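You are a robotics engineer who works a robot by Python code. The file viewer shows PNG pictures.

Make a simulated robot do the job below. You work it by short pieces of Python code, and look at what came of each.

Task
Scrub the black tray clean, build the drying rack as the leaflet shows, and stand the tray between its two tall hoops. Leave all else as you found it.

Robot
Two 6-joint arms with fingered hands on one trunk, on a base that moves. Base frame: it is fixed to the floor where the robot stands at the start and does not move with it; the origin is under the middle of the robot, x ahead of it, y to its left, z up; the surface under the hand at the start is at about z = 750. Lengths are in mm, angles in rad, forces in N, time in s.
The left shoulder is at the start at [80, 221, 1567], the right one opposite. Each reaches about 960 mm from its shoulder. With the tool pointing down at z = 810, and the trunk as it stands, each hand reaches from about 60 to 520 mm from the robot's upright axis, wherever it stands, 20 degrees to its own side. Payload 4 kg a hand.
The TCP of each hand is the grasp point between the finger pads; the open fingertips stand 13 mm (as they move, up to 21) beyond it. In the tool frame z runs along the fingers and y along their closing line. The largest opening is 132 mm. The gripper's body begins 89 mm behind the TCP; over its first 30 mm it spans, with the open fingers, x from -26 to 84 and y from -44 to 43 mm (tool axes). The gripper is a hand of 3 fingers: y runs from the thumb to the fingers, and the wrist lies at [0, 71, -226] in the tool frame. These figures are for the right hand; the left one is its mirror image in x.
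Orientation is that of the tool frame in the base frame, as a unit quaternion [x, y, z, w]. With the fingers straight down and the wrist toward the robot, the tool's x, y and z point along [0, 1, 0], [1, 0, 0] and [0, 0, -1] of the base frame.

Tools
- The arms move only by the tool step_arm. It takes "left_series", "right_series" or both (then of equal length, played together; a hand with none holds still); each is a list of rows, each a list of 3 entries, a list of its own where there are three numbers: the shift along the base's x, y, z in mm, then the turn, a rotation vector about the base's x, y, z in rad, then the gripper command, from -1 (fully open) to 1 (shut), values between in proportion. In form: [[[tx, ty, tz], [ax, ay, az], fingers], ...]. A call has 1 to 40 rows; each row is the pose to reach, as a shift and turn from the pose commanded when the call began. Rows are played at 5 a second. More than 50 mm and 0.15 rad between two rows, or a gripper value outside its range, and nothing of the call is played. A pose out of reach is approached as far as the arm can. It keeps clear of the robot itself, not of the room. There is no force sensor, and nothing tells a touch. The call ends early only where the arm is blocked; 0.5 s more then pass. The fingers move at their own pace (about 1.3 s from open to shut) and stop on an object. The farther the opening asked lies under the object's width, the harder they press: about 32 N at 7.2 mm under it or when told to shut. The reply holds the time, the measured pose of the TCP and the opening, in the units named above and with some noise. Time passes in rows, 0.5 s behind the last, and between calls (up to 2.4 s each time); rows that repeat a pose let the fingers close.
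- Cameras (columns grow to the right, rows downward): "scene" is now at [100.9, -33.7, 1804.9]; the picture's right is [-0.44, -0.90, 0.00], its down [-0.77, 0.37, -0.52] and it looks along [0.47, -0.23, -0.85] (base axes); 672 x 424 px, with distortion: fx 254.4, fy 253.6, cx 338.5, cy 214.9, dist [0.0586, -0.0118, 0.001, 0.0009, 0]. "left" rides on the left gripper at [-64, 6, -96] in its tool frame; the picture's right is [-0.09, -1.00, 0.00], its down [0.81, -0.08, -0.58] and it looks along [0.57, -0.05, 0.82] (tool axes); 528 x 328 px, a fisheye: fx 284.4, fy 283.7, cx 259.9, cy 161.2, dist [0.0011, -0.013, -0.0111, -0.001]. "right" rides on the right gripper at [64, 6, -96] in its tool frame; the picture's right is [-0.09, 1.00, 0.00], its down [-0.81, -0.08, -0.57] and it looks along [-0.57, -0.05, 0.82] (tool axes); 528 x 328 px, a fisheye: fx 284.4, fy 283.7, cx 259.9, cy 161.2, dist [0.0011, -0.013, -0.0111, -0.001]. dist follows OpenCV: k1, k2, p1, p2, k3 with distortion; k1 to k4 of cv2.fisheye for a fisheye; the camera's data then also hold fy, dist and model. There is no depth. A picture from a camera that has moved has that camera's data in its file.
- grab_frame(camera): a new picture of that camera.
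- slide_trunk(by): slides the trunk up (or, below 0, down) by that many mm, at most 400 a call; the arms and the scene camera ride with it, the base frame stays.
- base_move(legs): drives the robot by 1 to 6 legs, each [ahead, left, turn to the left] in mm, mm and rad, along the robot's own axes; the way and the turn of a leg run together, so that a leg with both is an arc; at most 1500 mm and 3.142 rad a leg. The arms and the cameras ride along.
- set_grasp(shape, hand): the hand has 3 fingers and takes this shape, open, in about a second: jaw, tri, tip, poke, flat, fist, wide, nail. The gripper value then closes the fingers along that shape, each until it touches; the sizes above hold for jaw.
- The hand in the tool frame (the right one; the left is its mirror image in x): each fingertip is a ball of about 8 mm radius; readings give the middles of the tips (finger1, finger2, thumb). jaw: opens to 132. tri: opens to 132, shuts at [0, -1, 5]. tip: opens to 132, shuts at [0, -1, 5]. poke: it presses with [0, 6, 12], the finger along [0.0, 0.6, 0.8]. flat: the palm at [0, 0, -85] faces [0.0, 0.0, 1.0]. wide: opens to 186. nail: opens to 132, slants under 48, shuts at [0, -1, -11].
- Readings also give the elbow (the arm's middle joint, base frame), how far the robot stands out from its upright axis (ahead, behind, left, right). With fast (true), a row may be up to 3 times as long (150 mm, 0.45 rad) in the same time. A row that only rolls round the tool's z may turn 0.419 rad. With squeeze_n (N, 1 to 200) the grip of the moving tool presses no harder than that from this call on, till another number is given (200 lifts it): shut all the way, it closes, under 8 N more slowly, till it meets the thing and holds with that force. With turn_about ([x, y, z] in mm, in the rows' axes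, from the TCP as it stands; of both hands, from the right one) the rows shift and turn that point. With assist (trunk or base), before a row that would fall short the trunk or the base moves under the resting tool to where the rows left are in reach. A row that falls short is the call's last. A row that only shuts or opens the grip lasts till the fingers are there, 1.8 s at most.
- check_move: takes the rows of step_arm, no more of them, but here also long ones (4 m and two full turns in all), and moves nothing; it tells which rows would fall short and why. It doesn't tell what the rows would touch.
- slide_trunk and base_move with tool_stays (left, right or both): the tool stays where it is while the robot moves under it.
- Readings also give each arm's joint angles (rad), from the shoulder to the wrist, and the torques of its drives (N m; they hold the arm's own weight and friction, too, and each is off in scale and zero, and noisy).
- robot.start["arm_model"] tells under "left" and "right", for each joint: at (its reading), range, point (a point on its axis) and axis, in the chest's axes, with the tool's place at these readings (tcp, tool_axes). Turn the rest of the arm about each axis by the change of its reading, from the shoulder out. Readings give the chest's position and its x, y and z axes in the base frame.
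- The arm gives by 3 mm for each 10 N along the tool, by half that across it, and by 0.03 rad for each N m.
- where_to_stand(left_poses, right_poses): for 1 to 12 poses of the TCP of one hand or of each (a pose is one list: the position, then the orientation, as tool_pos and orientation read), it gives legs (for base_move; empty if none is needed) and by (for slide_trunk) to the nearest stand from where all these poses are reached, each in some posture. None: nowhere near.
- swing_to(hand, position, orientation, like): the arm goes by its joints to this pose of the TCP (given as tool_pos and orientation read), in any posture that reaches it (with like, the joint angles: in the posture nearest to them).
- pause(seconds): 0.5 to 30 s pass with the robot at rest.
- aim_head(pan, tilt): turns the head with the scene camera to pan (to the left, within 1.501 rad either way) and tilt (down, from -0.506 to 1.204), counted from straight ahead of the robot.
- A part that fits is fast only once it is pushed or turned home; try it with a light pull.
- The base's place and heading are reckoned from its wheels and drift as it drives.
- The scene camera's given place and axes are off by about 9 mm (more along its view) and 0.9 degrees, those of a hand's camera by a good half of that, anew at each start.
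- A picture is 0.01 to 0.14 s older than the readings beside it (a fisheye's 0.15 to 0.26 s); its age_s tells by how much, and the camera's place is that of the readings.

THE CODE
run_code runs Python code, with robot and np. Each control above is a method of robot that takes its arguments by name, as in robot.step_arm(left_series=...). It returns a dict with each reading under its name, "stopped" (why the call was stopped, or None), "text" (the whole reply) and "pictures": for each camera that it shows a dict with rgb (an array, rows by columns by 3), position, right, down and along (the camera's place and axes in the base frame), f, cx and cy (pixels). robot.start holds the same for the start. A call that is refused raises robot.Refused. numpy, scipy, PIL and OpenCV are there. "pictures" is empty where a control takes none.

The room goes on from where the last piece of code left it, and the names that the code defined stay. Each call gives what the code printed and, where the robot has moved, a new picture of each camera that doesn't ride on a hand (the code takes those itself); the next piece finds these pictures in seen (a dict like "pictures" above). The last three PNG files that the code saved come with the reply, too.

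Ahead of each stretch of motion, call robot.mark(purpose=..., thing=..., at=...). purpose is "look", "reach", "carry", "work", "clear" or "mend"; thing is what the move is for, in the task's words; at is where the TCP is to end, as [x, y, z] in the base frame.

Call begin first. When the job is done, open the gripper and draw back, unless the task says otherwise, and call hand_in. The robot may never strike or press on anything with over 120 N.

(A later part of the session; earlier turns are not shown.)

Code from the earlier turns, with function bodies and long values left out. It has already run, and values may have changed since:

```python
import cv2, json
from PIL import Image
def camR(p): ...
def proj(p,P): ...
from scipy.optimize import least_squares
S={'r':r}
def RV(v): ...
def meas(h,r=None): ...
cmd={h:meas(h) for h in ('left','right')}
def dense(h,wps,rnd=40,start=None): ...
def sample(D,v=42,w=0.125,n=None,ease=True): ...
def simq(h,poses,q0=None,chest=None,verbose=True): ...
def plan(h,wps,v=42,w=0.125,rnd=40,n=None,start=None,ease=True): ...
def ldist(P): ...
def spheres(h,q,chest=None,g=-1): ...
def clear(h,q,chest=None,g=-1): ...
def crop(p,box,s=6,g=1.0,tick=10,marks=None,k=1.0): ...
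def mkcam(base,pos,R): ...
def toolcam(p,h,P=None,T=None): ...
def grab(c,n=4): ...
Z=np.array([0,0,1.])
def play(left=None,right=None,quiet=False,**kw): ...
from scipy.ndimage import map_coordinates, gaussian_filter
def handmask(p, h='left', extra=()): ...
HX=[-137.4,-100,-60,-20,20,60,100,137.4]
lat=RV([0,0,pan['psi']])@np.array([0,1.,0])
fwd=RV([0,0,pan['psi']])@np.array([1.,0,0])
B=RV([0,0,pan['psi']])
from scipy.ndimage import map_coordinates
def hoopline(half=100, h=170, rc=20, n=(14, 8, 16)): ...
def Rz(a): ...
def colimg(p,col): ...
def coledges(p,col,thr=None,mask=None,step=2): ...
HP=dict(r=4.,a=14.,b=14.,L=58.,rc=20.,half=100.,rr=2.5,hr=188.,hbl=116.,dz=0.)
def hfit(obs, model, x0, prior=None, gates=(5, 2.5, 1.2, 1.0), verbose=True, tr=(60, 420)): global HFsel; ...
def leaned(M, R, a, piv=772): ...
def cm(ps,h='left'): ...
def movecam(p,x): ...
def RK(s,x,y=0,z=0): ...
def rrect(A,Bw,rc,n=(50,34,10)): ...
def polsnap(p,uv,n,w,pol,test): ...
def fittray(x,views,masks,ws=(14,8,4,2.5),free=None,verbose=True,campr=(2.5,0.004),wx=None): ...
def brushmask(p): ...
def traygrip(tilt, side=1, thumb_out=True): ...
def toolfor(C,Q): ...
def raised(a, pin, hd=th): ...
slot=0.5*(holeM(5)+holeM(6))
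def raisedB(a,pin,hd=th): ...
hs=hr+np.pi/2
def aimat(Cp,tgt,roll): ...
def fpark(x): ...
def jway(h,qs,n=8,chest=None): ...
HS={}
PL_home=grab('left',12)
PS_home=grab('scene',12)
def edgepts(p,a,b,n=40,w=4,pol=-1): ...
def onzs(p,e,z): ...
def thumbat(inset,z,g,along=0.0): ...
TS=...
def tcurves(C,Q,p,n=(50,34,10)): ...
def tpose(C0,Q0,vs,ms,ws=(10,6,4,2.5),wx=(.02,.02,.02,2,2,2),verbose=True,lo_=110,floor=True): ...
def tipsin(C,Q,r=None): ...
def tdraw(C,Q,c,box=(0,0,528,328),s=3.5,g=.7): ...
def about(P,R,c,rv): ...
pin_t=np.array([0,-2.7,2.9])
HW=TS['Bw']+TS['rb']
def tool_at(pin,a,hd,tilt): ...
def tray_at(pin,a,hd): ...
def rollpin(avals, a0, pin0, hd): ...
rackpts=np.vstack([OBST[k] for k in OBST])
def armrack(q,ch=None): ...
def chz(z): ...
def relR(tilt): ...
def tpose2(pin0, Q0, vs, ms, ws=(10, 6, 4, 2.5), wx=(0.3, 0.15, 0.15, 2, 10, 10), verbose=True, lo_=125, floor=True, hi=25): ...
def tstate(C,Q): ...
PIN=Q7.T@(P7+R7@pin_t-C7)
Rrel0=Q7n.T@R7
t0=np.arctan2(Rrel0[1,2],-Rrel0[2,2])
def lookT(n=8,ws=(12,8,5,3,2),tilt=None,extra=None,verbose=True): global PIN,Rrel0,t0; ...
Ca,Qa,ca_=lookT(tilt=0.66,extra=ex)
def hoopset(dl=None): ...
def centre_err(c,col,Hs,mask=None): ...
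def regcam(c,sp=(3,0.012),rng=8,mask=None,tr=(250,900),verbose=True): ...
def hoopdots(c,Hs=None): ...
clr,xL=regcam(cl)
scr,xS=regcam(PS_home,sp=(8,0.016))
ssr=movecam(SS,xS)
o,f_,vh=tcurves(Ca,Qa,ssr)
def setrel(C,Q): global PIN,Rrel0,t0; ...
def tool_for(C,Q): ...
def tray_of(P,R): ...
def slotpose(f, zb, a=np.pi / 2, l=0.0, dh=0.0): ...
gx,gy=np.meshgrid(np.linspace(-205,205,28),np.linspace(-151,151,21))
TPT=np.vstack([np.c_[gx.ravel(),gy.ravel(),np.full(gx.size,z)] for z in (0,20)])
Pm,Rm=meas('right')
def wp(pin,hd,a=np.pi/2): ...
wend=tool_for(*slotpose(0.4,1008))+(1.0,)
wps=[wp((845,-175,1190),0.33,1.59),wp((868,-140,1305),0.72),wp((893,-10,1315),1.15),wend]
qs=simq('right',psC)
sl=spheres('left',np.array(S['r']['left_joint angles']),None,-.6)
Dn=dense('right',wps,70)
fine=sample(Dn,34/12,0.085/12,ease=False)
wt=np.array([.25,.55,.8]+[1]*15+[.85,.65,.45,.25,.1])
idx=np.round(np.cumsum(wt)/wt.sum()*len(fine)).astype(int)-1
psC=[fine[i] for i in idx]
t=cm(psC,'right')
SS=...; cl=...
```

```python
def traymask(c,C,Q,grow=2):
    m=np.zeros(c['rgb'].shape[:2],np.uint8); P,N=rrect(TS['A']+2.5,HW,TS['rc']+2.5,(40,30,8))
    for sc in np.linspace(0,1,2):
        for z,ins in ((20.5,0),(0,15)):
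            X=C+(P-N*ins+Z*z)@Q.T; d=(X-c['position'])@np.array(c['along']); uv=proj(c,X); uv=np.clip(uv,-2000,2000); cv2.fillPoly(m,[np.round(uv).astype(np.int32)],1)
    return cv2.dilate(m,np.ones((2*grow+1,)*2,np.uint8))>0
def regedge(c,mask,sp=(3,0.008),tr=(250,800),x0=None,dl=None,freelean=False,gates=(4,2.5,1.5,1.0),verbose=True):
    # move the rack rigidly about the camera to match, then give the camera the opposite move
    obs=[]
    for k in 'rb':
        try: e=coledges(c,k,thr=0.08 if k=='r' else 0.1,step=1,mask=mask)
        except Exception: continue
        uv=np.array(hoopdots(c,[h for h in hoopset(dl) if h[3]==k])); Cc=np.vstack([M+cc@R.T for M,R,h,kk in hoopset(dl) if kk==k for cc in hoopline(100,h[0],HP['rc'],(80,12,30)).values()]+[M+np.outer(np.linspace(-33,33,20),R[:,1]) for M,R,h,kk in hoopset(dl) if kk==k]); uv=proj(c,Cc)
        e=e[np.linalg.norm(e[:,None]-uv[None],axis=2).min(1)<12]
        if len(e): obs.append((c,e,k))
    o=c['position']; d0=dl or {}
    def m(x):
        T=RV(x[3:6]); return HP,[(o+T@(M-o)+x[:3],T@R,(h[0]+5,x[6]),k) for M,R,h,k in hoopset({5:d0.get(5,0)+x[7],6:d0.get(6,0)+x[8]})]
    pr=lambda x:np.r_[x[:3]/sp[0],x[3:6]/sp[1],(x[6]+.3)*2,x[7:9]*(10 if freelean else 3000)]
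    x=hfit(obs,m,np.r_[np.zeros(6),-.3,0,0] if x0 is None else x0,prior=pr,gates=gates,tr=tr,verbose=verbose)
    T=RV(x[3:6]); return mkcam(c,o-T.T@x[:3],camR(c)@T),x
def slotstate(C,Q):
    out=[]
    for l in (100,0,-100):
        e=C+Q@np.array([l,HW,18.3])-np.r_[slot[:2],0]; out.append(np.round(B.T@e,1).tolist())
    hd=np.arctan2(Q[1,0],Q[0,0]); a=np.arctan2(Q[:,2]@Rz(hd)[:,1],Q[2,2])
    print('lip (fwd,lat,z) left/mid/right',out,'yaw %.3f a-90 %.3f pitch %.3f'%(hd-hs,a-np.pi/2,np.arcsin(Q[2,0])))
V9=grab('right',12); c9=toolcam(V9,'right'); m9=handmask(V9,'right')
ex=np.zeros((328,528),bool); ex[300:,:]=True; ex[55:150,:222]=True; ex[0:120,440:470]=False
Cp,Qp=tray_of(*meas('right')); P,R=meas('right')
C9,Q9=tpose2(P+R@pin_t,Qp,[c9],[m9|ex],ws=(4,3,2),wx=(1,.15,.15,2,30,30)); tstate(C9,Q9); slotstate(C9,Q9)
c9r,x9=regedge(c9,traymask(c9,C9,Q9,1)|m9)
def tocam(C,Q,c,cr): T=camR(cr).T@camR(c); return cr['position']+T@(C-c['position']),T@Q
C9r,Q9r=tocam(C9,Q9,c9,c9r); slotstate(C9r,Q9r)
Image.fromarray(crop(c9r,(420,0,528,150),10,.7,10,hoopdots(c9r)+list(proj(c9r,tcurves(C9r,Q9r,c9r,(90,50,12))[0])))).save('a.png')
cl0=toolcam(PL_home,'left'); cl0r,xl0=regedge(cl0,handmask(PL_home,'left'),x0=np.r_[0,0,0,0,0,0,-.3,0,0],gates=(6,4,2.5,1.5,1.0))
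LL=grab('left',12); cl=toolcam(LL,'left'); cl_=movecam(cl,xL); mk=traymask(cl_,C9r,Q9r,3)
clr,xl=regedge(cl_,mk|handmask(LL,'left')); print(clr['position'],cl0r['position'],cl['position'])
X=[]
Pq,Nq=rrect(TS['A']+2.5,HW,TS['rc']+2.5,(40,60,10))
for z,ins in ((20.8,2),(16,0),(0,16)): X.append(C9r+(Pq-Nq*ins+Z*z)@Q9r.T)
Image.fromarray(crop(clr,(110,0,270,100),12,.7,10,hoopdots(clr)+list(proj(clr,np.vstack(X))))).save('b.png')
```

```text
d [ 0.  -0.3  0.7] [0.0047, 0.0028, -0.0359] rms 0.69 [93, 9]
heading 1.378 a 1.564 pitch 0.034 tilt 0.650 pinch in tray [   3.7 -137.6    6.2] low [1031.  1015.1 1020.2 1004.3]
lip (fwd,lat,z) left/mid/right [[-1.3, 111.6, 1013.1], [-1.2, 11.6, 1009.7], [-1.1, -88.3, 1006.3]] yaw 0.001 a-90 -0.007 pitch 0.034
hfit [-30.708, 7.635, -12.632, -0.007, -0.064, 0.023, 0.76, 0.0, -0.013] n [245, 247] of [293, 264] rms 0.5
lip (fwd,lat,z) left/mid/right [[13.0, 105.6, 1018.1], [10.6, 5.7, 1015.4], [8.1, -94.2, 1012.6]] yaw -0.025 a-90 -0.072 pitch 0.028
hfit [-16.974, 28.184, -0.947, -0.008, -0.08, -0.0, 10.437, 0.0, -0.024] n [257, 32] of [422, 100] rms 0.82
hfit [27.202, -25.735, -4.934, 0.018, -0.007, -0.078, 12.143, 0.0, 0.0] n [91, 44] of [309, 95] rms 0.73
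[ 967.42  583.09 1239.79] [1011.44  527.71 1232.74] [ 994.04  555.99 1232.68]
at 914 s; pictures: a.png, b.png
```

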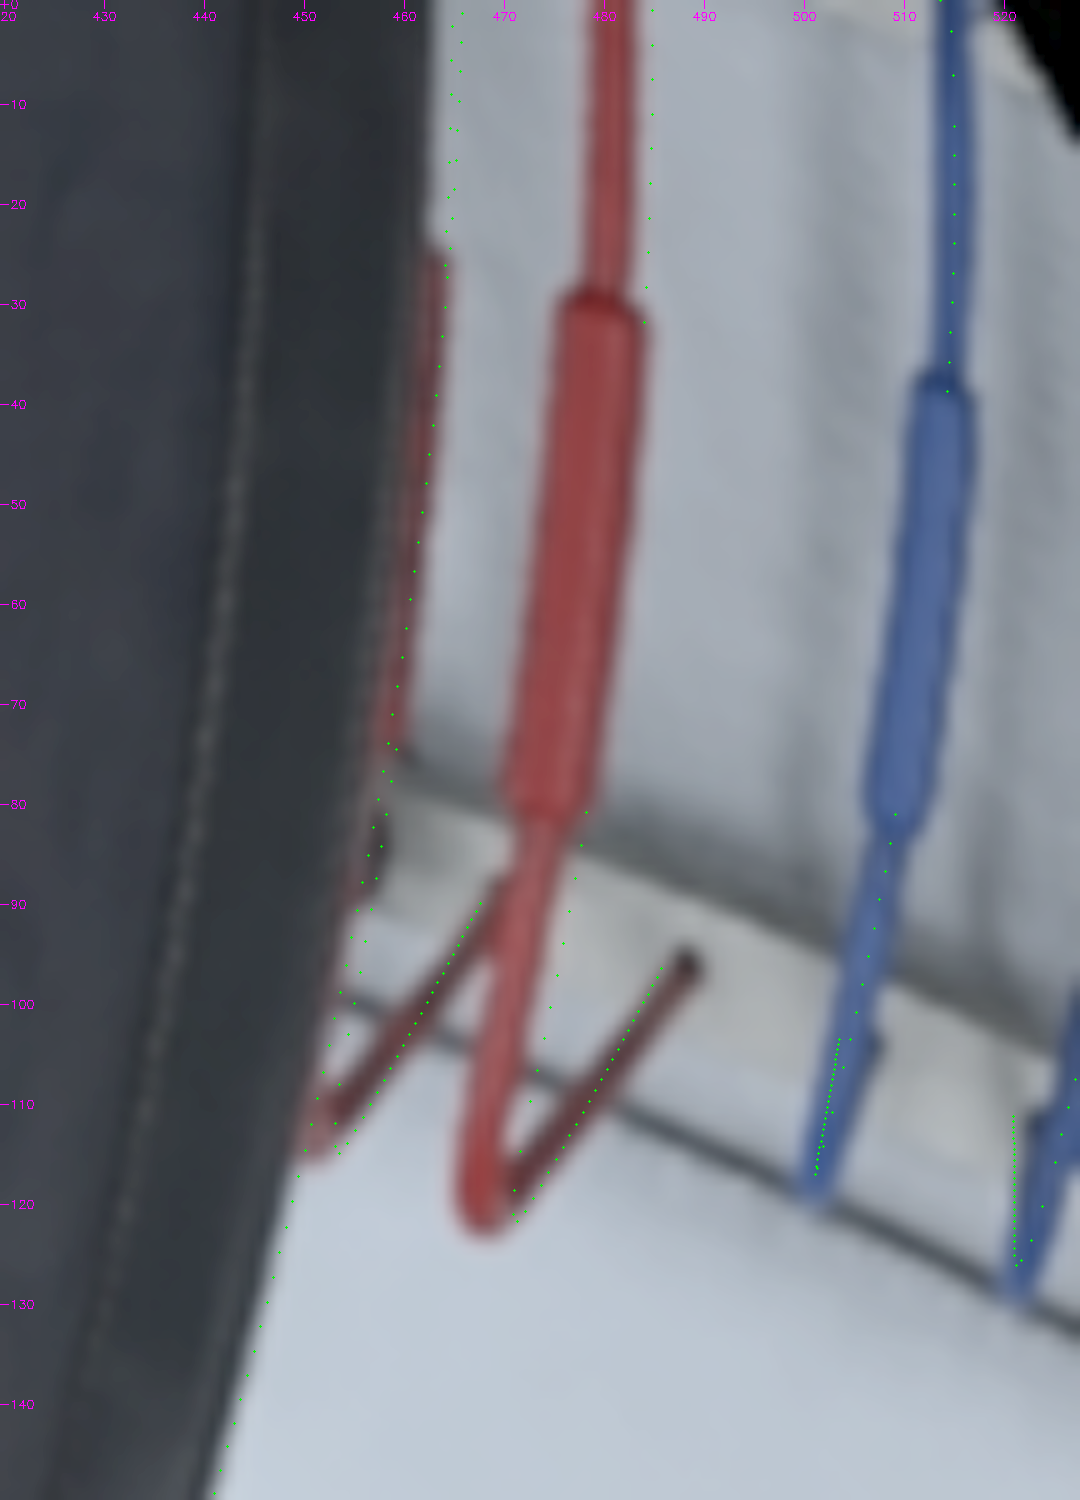

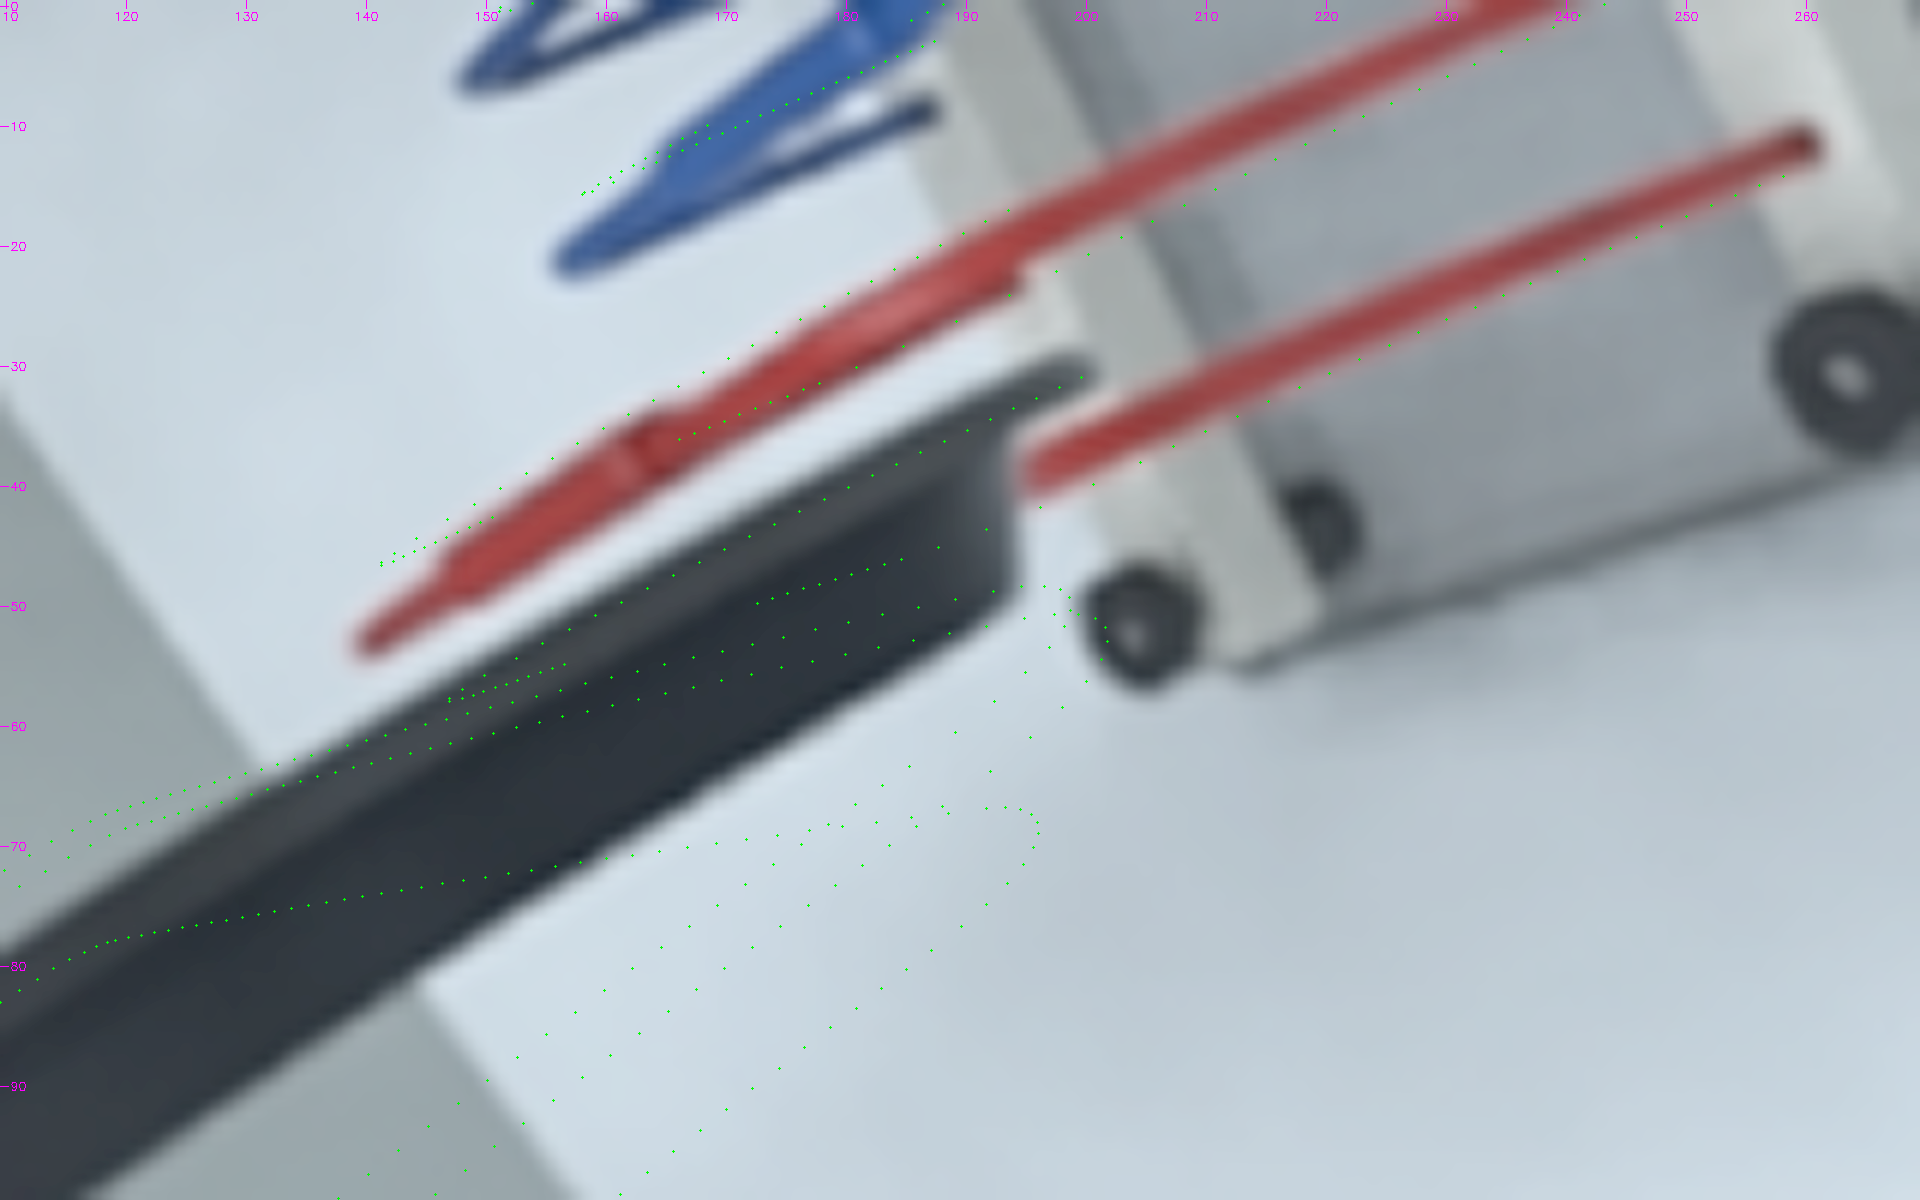

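```python
def ridge(c,col,uv,n,w):
    im=gaussian_filter(colimg(c,col),0.6); s=np.arange(-w-5,w+5.01,.25); pts=uv[:,None]+s[None,:,None]*n[:,None]
    v=map_coordinates(im,[pts[...,1],pts[...,0]],order=1,mode='nearest'); e=np.zeros_like(uv); ok=np.zeros(len(uv),bool); wd=np.zeros(len(uv))
    for i in range(len(uv)):
        k=np.argmax(v[i]*(np.abs(s)<=w)); pk=v[i,k]
        if pk<0.09: continue
        a=k; b=k
        while a>0 and v[i,a]>pk*.55: a-=1
        while b<len(s)-1 and v[i,b]>pk*.55: b+=1
        if a==0 or b==len(s)-1: continue
        e[i]=uv[i]+n[i]*(s[a]+s[b])/2; ok[i]=True; wd[i]=s[b]-s[a]
    return e,ok,wd
def hoopobs(c,mask,w=3,dl=None):
    segs=[]
    for j,(M,R,h,k) in zip((6,5,4,3,2,1),hoopset(dl)):
        for nm,cc in hoopline(100,h[0]-6,HP['rc'],(24,6,10)).items(): segs.append((j,k,nm,cc))
        segs.append((j,k,'sl',np.c_[np.zeros(10),np.linspace(-28,28,10),np.zeros(10)]))
    Hs=dict(zip((6,5,4,3,2,1),hoopset(dl))); UV=[proj(c,Hs[j][0]+cc@Hs[j][1].T) for j,k,nm,cc in segs]; out=[]; H,W=mask.shape
    for i,(j,k,nm,cc) in enumerate(segs):
        uv=UV[i]; t=np.gradient(uv,axis=0); L=np.linalg.norm(t,axis=1); t/=L[:,None]+1e-9; n=np.c_[t[:,1],-t[:,0]]
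        ok=(uv[:,0]>5)&(uv[:,0]<W-5)&(uv[:,1]>3)&(uv[:,1]<H-5)&(L>0.5)
        if not ok.any(): continue
        X=Hs[j][0]+cc@Hs[j][1].T; exp=(13 if nm=='sl' else 7.3)*c['f']/np.linalg.norm(X-c['position'],axis=1)
        e,o2,wd=ridge(c,k,uv,n,w); ok&=o2&(wd<exp*1.25+2.0)
        for s in (-1,0,1):
            ii=np.round(e+n*s*(exp/2+1.5)[:,None]).astype(int); ok&=~mask[ii[:,1].clip(0,H-1),ii[:,0].clip(0,W-1)]
        if ok.any(): out.append((j,cc[ok],e[ok],n[ok]))
    return out
def irls(f,x,nobs,k=0.6,it=4):
    w=np.ones(nobs)
    for _ in range(it):
        s=least_squares(lambda x:(lambda r:np.r_[r[:nobs]*w,r[nobs:]])(f(x)),x,x_scale='jac',max_nfev=20); x=s.x; r=f(x)[:nobs]; w=1/np.sqrt(1+(r/k)**2)
    return x,r,s
def knobobs(c,pts):
    g=gaussian_filter(c['rgb'].astype(float).mean(2),0.7); out=[]
    for X,uv in pts:
        u,v=np.meshgrid(np.arange(-2,2.01,.1)+uv[0],np.arange(-2,2.01,.1)+uv[1]); val=map_coordinates(g,[v,u],order=3); k=np.unravel_index(val.argmax(),val.shape); out.append((X,np.array([u[k],v[k]])))
    return out
def regh(c,mask,x0=np.zeros(6),sp=(3,0.008),pts=(),ws=(4,2.5),free=(),dl=None,verbose=True):
    d0=dict(dl or {}); x=np.r_[x0,np.zeros(len(free))]
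    DL_=lambda x:{**d0,**{j:d0.get(j,0)+x[6+i] for i,j in enumerate(free)}}
    for w in ws:
        ob=hoopobs(movecam(c,x[:6]),mask,w,DL_(x))
        def f(x):
            cc=movecam(c,x[:6]); Hs=dict(zip((6,5,4,3,2,1),hoopset(DL_(x))))
            return np.r_[np.concatenate([((proj(cc,Hs[j][0]+L@Hs[j][1].T)-e)*n).sum(1) for j,L,e,n in ob]+[2*(proj(cc,X)[0]-uv) for X,uv in pts]),x[:3]/sp[0],x[3:6]/sp[1],x[6:]*5]
        n=sum(len(o[1]) for o in ob)+2*len(pts); x,r,s=irls(f,x,n)
    if verbose: print('regh',np.round(x[:3],1),np.round(x[3:],4).tolist(),'n',n,'rms',round(float(np.sqrt(np.mean(r**2))),2))
    return movecam(c,x[:6]),x
KN=[(RK('L',HX[7],0,15),(263.3,30.8)),(RK('R',HX[7],0,15),(204,52.3))]
cl0r,xl0=regh(cl0,handmask(PL_home,'left'),xL,pts=knobobs(cl0,KN)); 
Cp,Qp=tray_of(*meas('right'))
clr,xl=regh(cl,traymask(movecam(cl,xl0),Cp,Qp,2),xl0,pts=knobobs(cl,KN)); print(B.T@(clr['position']-slot),B.T@(cl0r['position']-slot))
c9r,x9=regh(c9,traymask(c9,Cp,Qp,0)|m9,ws=(5,3,2.5))
Cr,Qr=tocam(Cp,Qp,c9,c9r); slotstate(Cr,Qr)
Image.fromarray(crop(c9r,(420,0,528,150),10,.7,10,hoopdots(c9r)+list(proj(c9r,tcurves(Cr,Qr,c9r,(90,50,12))[0])))).save('a.png')
def trayrings(C,Q): return np.vstack([C+(Pq-Nq*ins+Z*z)@Q.T for z,ins in ((20.8,2),(16,0),(0,16))])
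Image.fromarray(crop(clr,(110,0,270,100),12,.7,10,hoopdots(clr)+list(proj(clr,trayrings(Cr,Qr))))).save('b.png')
```

```text
regh [ 6.4 -3.3  1.8] [-0.0108, 0.0007, -0.0074] n 186 rms 0.56
regh [ 6.  -1.6  2.8] [-0.0124, 0.0027, -0.0031] n 88 rms 0.81
[  0.94 466.87 431.74] [  2.03 465.3  431.43]
regh [ 0.8 -1.1  0.3] [-0.0019, -0.0048, -0.019] n 124 rms 0.61
lip (fwd,lat,z) left/mid/right [[6.3, 98.3, 1009.7], [4.7, -1.7, 1009.9], [3.2, -101.6, 1010.2]] yaw -0.015 a-90 0.003 pitch -0.003
at 914 s; pictures: a.png, b.png
```

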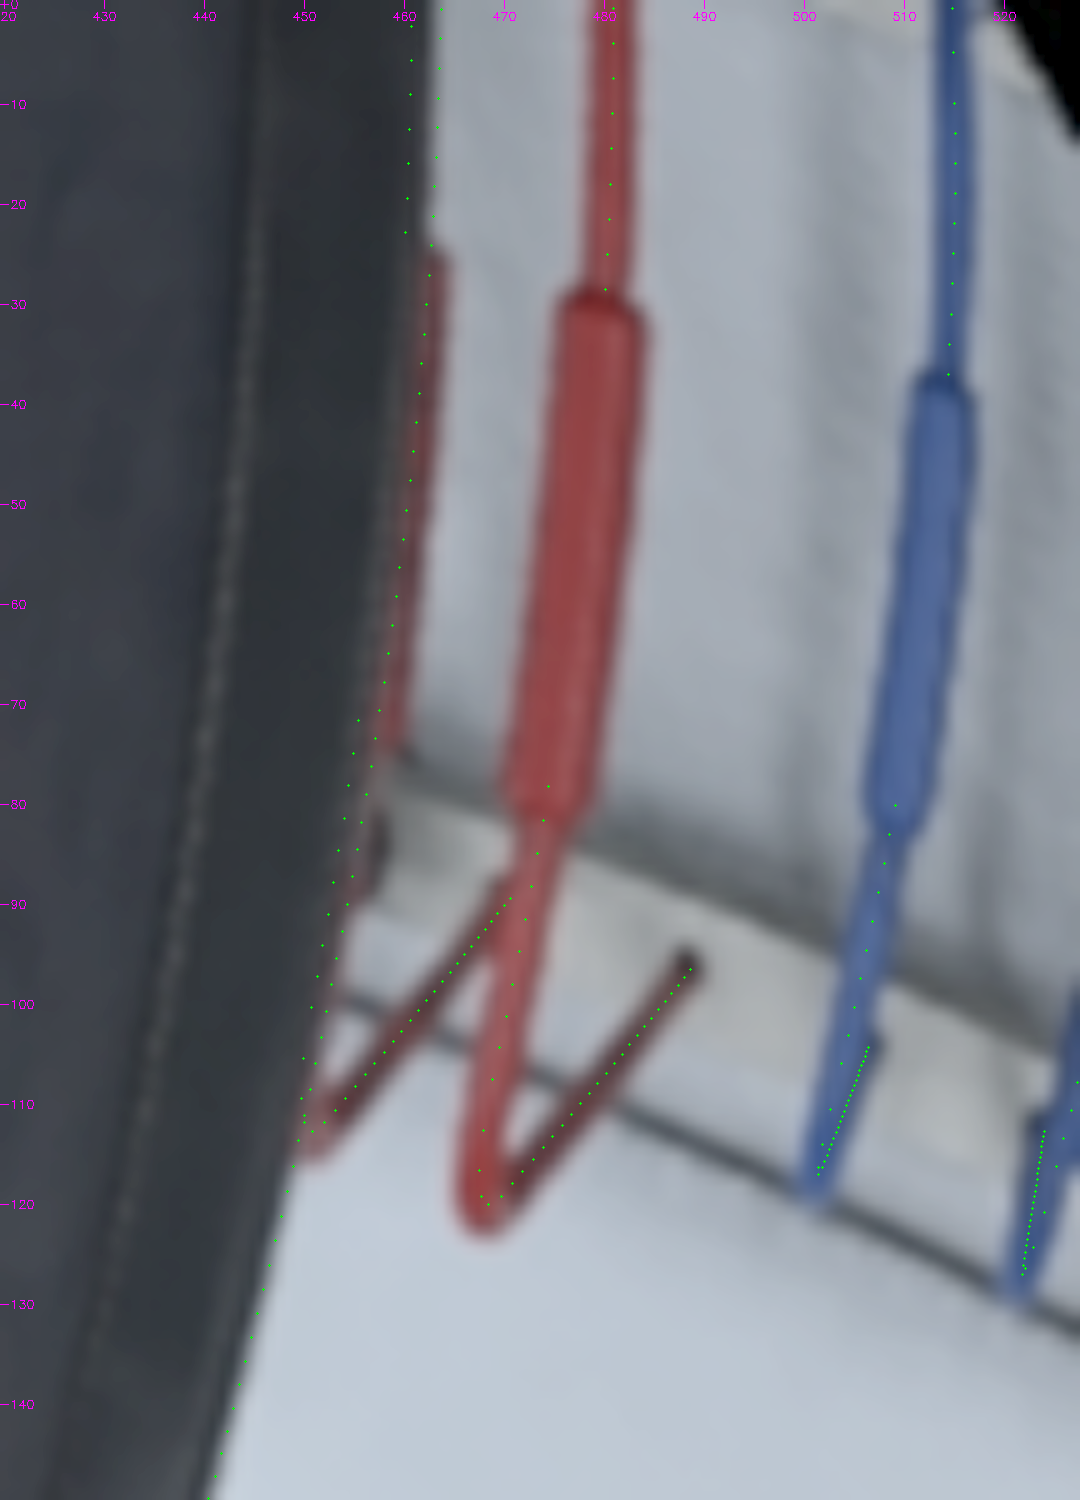

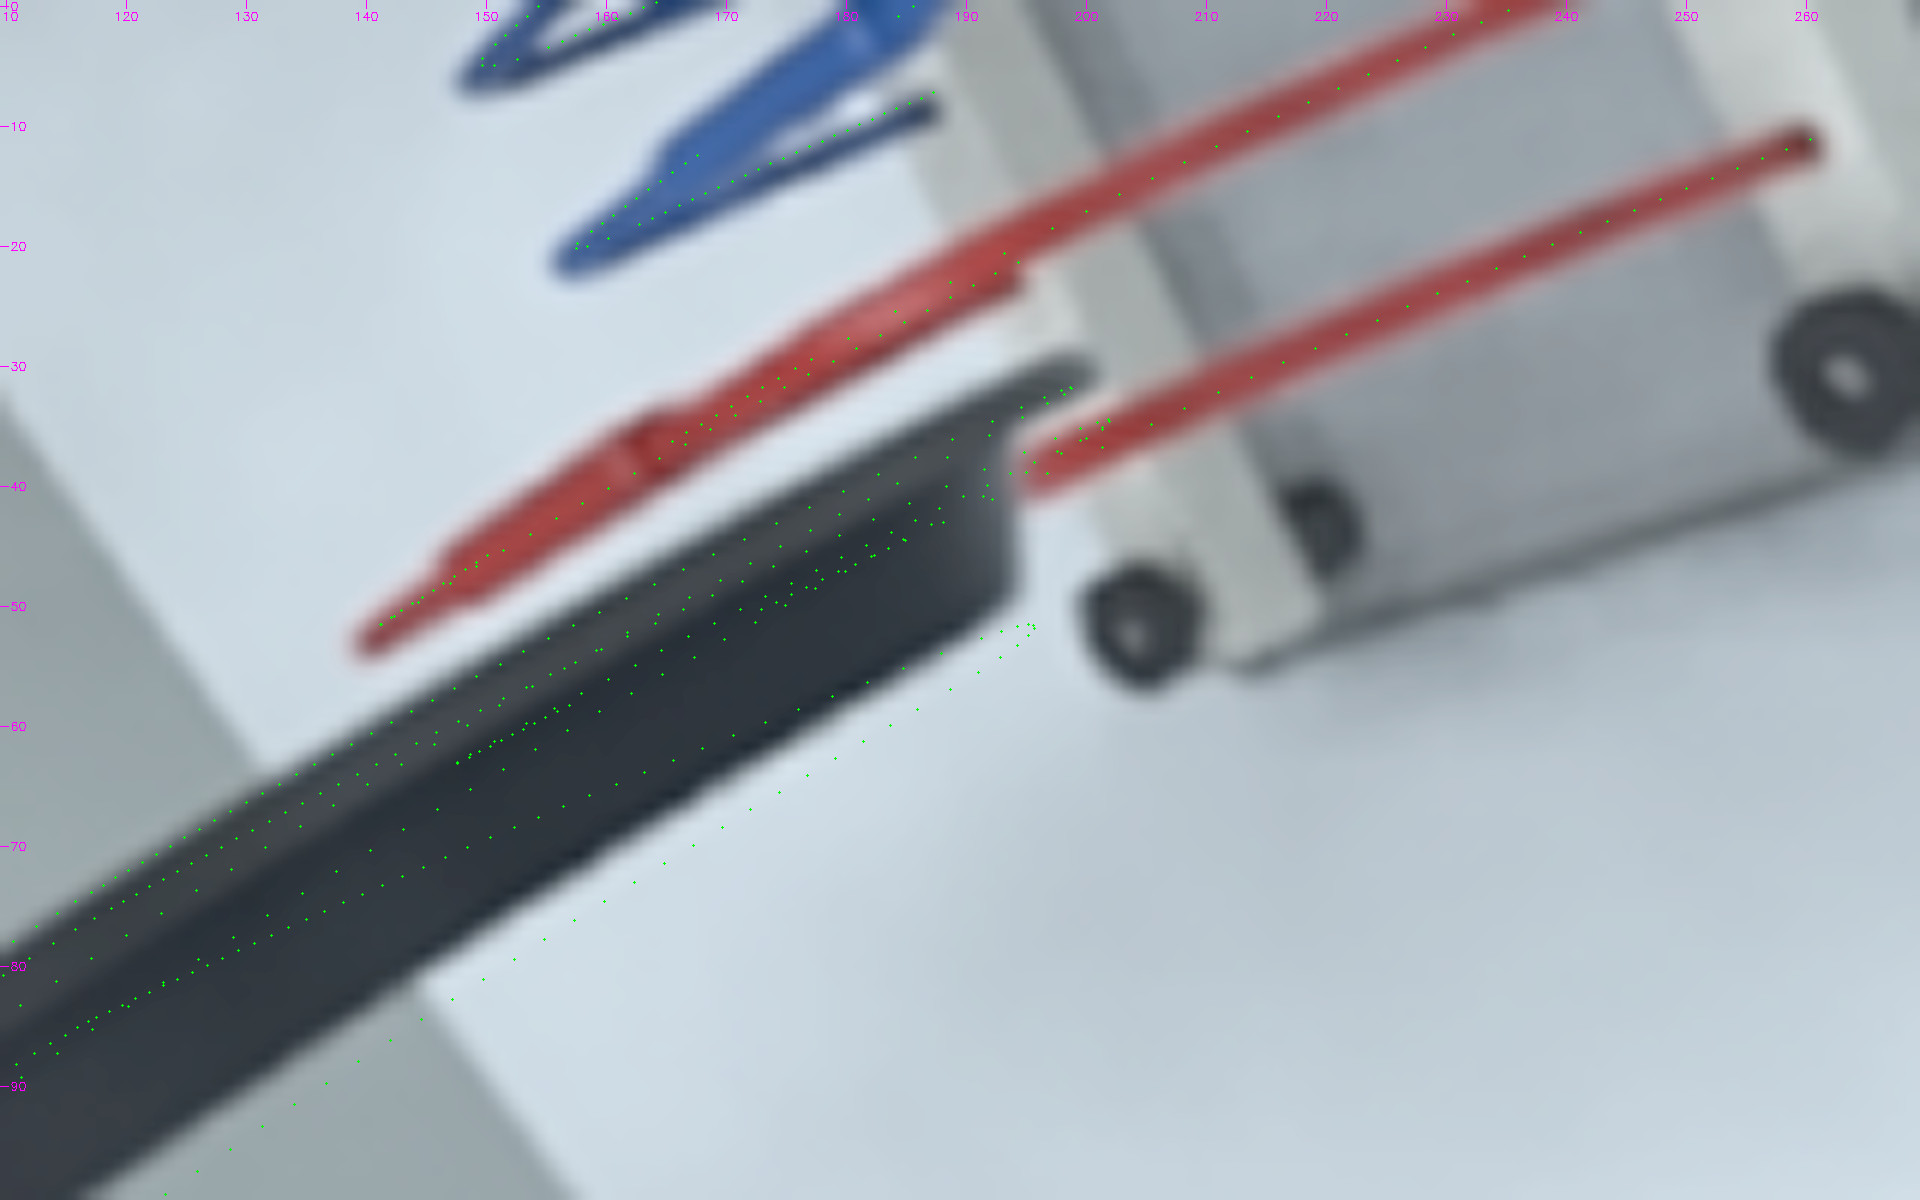

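```python
def edgemove(P,R,df=0,dz=0,dl=0,yaw=0,da=0,pitch=0):
    # shift the tray's lower lip, and turn the tray about that lip's middle
    C,Q=tray_of(P,R); e=C+Q@np.array([0,HW,18.3]); T=RV(Z*yaw)@RV(-lat*da)@RV(fwd*pitch)
    return e+fwd*df+lat*dl+Z*dz+T@(P-e),T@R,1.0
P0,R0=cmd['right']
ps=[edgemove(P0,R0,df,dz,0,y) for df,dz,y in [(-1.5,-4,.002),(-3.8,-12,.006),(-5.3,-21,.009),(-5.6,-29,.009),(-5.6,-33,.009)]]
t=cm(ps,'right'); print(t)
def looks(dl=None,free=(),box=(110,0,290,110),rbox=(400,0,528,180)):
    global c9,c9r,clr,Cr,Qr,x9,xl
    V=grab('right',10); c9=toolcam(V,'right'); m=handmask(V,'right'); Cp,Qp=tray_of(*meas('right'))
    c9r,x9=regh(c9,traymask(c9,Cp,Qp,0)|m,x9[:6],ws=(5,3,2.5),dl=dl,free=free); Cr,Qr=tocam(Cp,Qp,c9,c9r); slotstate(Cr,Qr)
    d=dict(dl or {}); d.update({j:d.get(j,0)+x9[6+i] for i,j in enumerate(free)})
    Image.fromarray(crop(c9r,rbox,9,.7,10,hoopdots(c9r,hoopset(d))+list(proj(c9r,tcurves(Cr,Qr,c9r,(90,50,12))[0])))).save('a.png')
    L=grab('left',10); clr=movecam(toolcam(L,'left'),xl0)
    Image.fromarray(crop(clr,box,min(10,1900//(box[2]-box[0])),.7,10,hoopdots(clr,hoopset(d))+list(proj(clr,trayrings(Cr,Qr))))).save('b.png')
if t.startswith('every'):
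    play(right=ps); looks()
```

```text
every row is in reach
right t 915.6 pos [ 912.   101.6 1265.2] err [-0.53  1.99  1.37] rot [-0.003, 0.005, 0.002] gap 6.8 q [-1.1   0.18  0.    1.9  -1.33 -1.07 -2.12] tq [-1.08 14.15  0.46  9.23 -1.41  0.99 -0.01]
regh [ 1.  -0.6  1.1] [0.0015, -0.0041, -0.0164] n 131 rms 0.94
lip (fwd,lat,z) left/mid/right [[-3.3, 99.8, 977.8], [-3.9, -0.2, 977.9], [-4.5, -100.2, 978.1]] yaw -0.006 a-90 -0.001 pitch -0.001
at 916 s; pictures: scene, a.png, b.png
```

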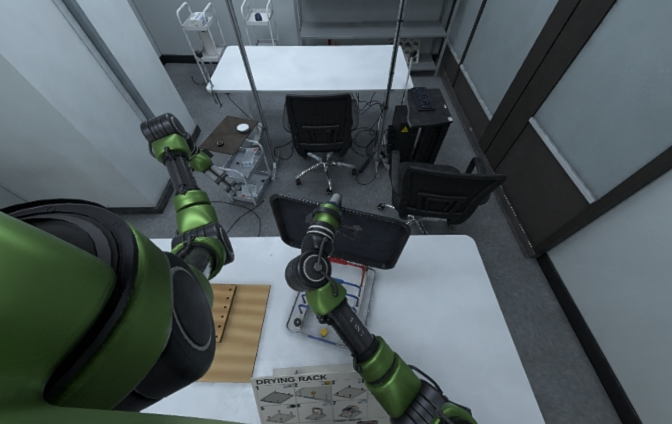

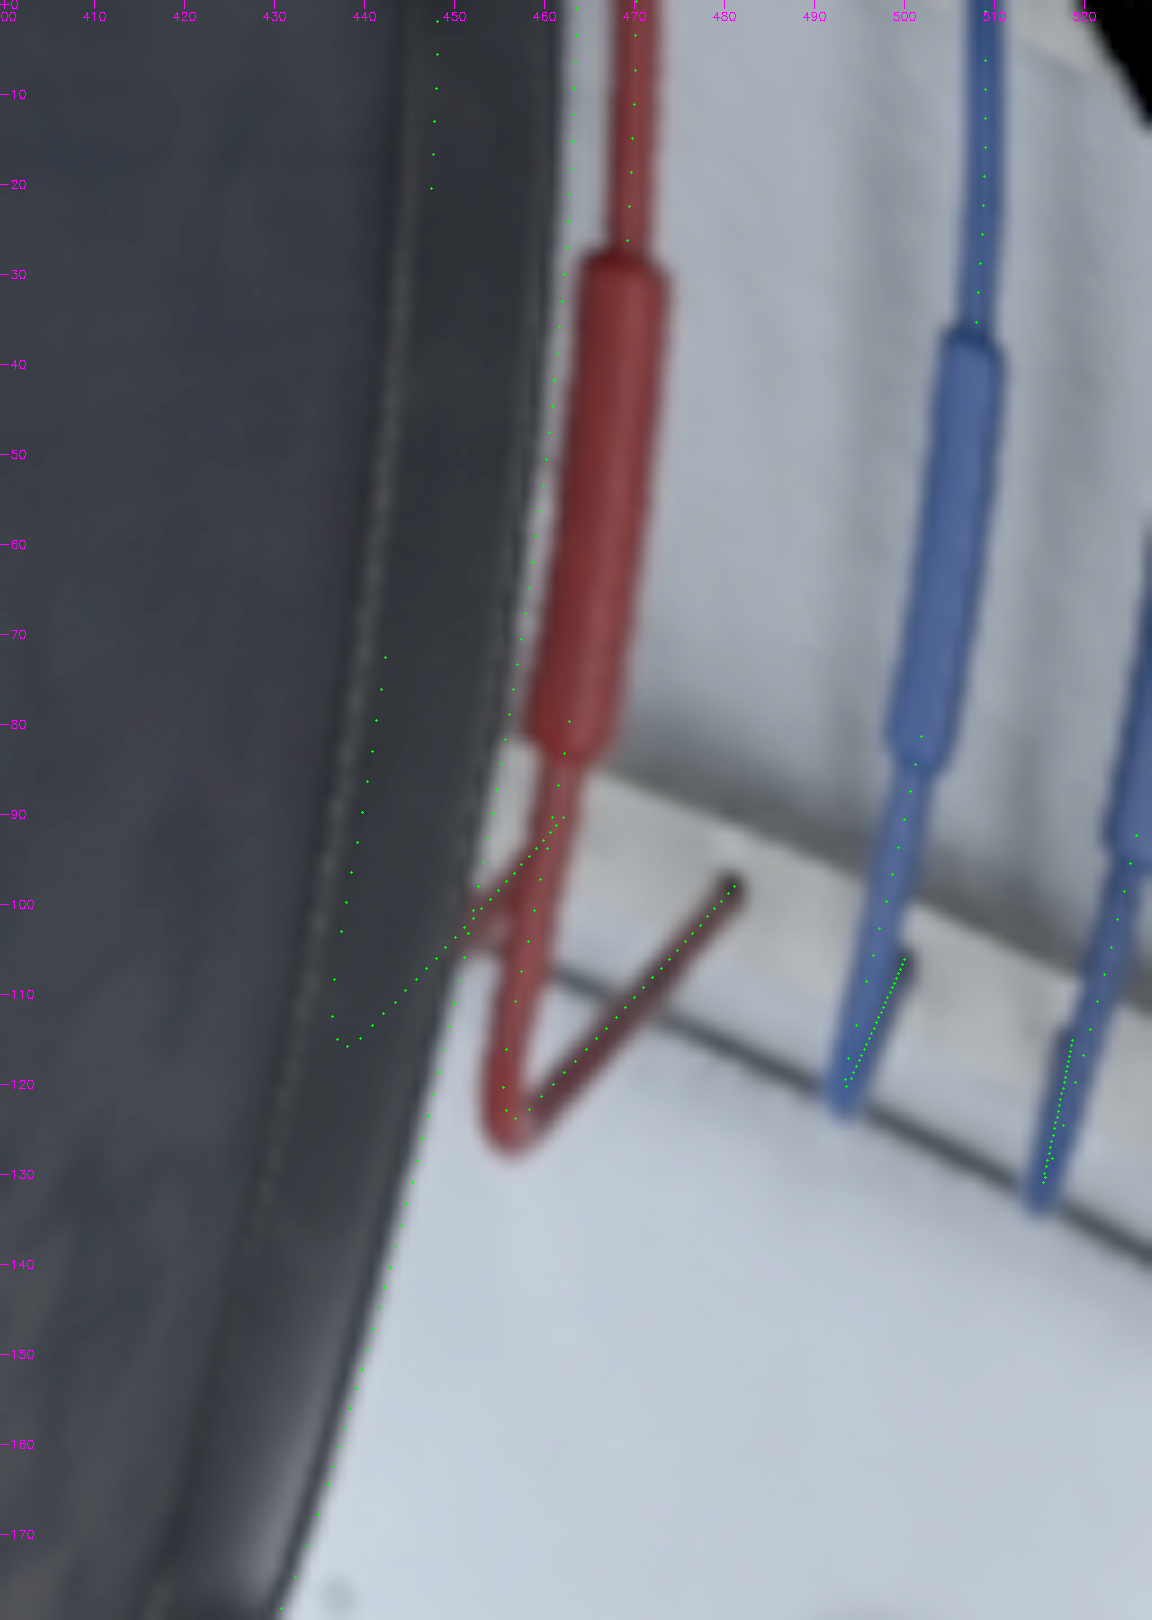

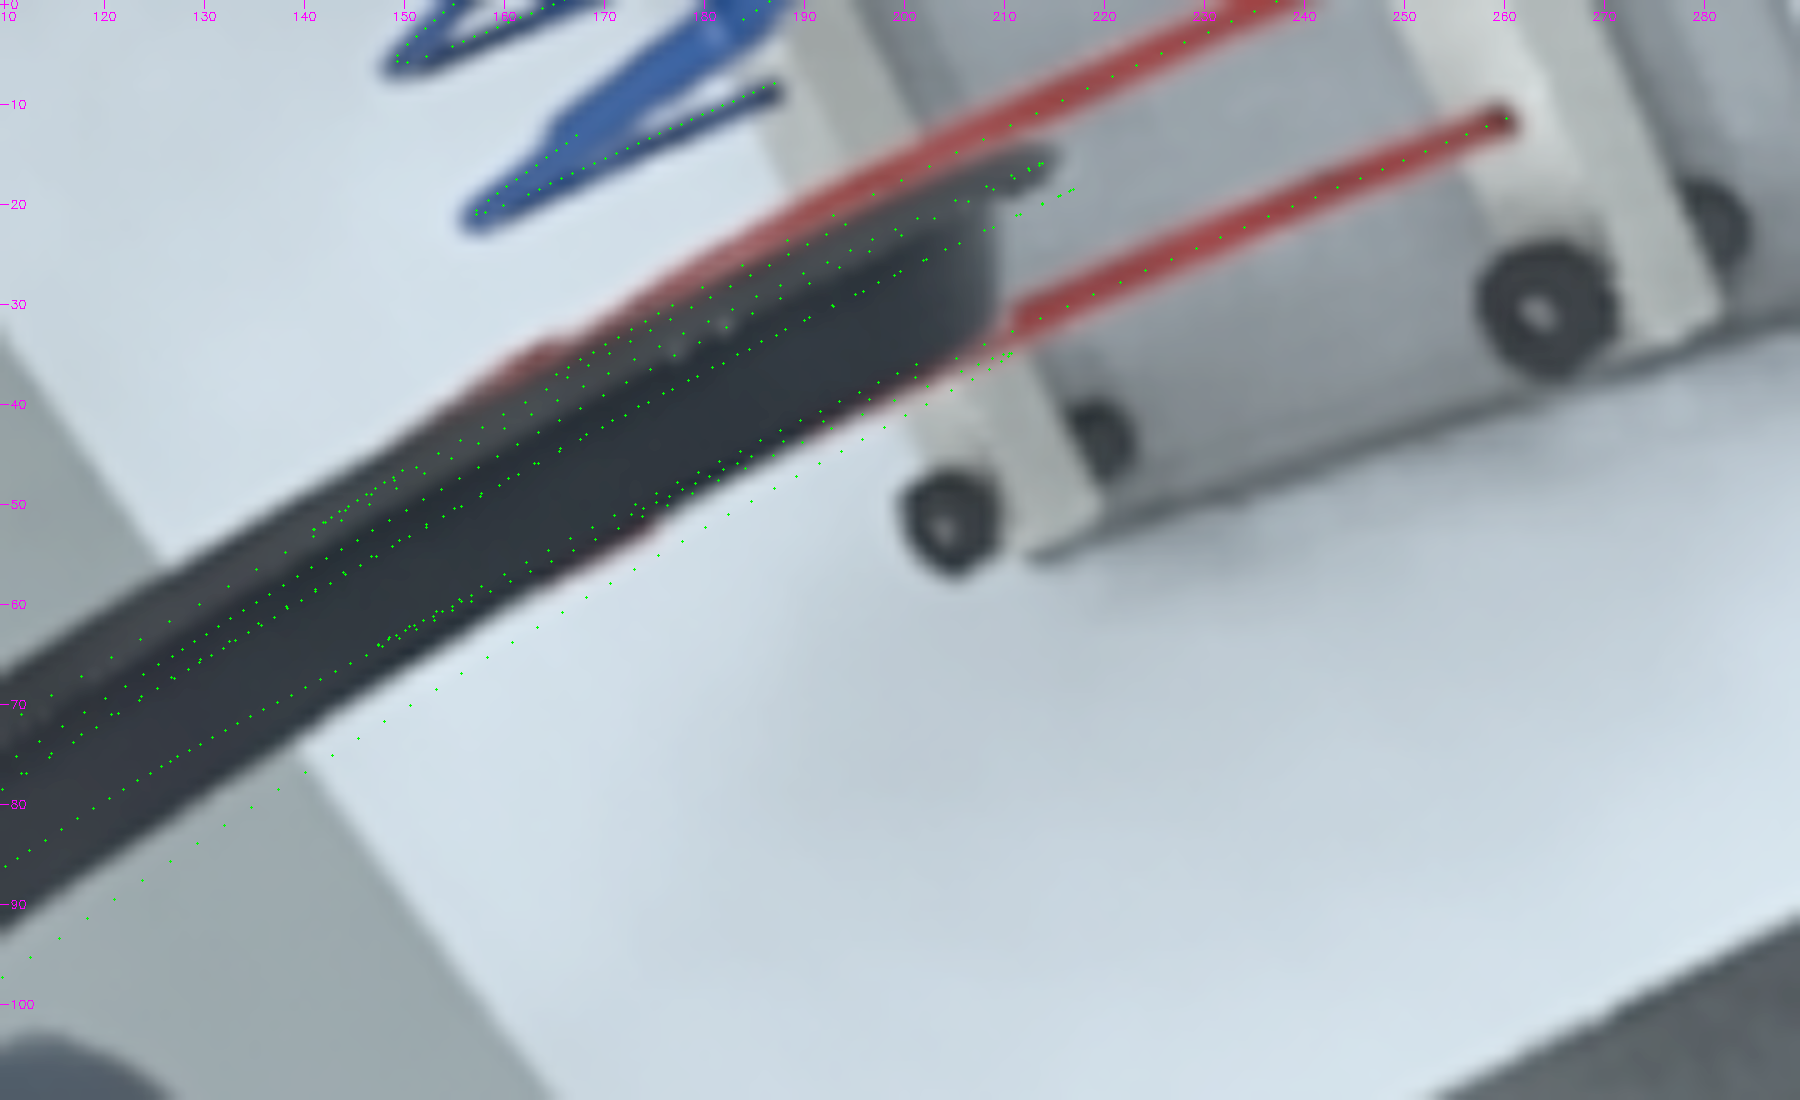

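```python
P0,R0=cmd['right']
ps=[edgemove(P0,R0,df,dz) for df,dz in [(-3,-2),(-6.3,-5),(-8.3,-9),(-8.5,-18),(-8,-30),(-7.5,-40)]]
t=cm(ps,'right'); print(t)
if t.startswith('every'):
    play(right=ps); print(S['r']['right_fingertips']); looks(dl={5:-0.04},free=(5,),box=(110,0,300,110),rbox=(390,0,528,190))
```

```text
every row is in reach
right t 917.2 pos [ 905.4  102.1 1224.7] err [0.23 1.05 0.87] rot [-0.003, 0.0, 0.004] gap 6.1 q [-1.11  0.14  0.    1.83 -1.39 -1.06 -1.99] tq [-1.1  13.22  0.44  9.36 -1.51  0.8   0.01]
[[12.2, 4.9, 3.8], [-12.3, 5.2, 3.4], [0.2, -6.6, 0.9]]
regh [1.6 5.8 0.5] [0.0182, -0.0088, -0.012, -0.1183] n 103 rms 1.16
lip (fwd,lat,z) left/mid/right [[-9.7, 112.0, 939.8], [-9.6, 12.0, 938.1], [-9.5, -88.0, 936.4]] yaw 0.001 a-90 0.005 pitch 0.017
at 917 s; pictures: scene, a.png, b.png
```

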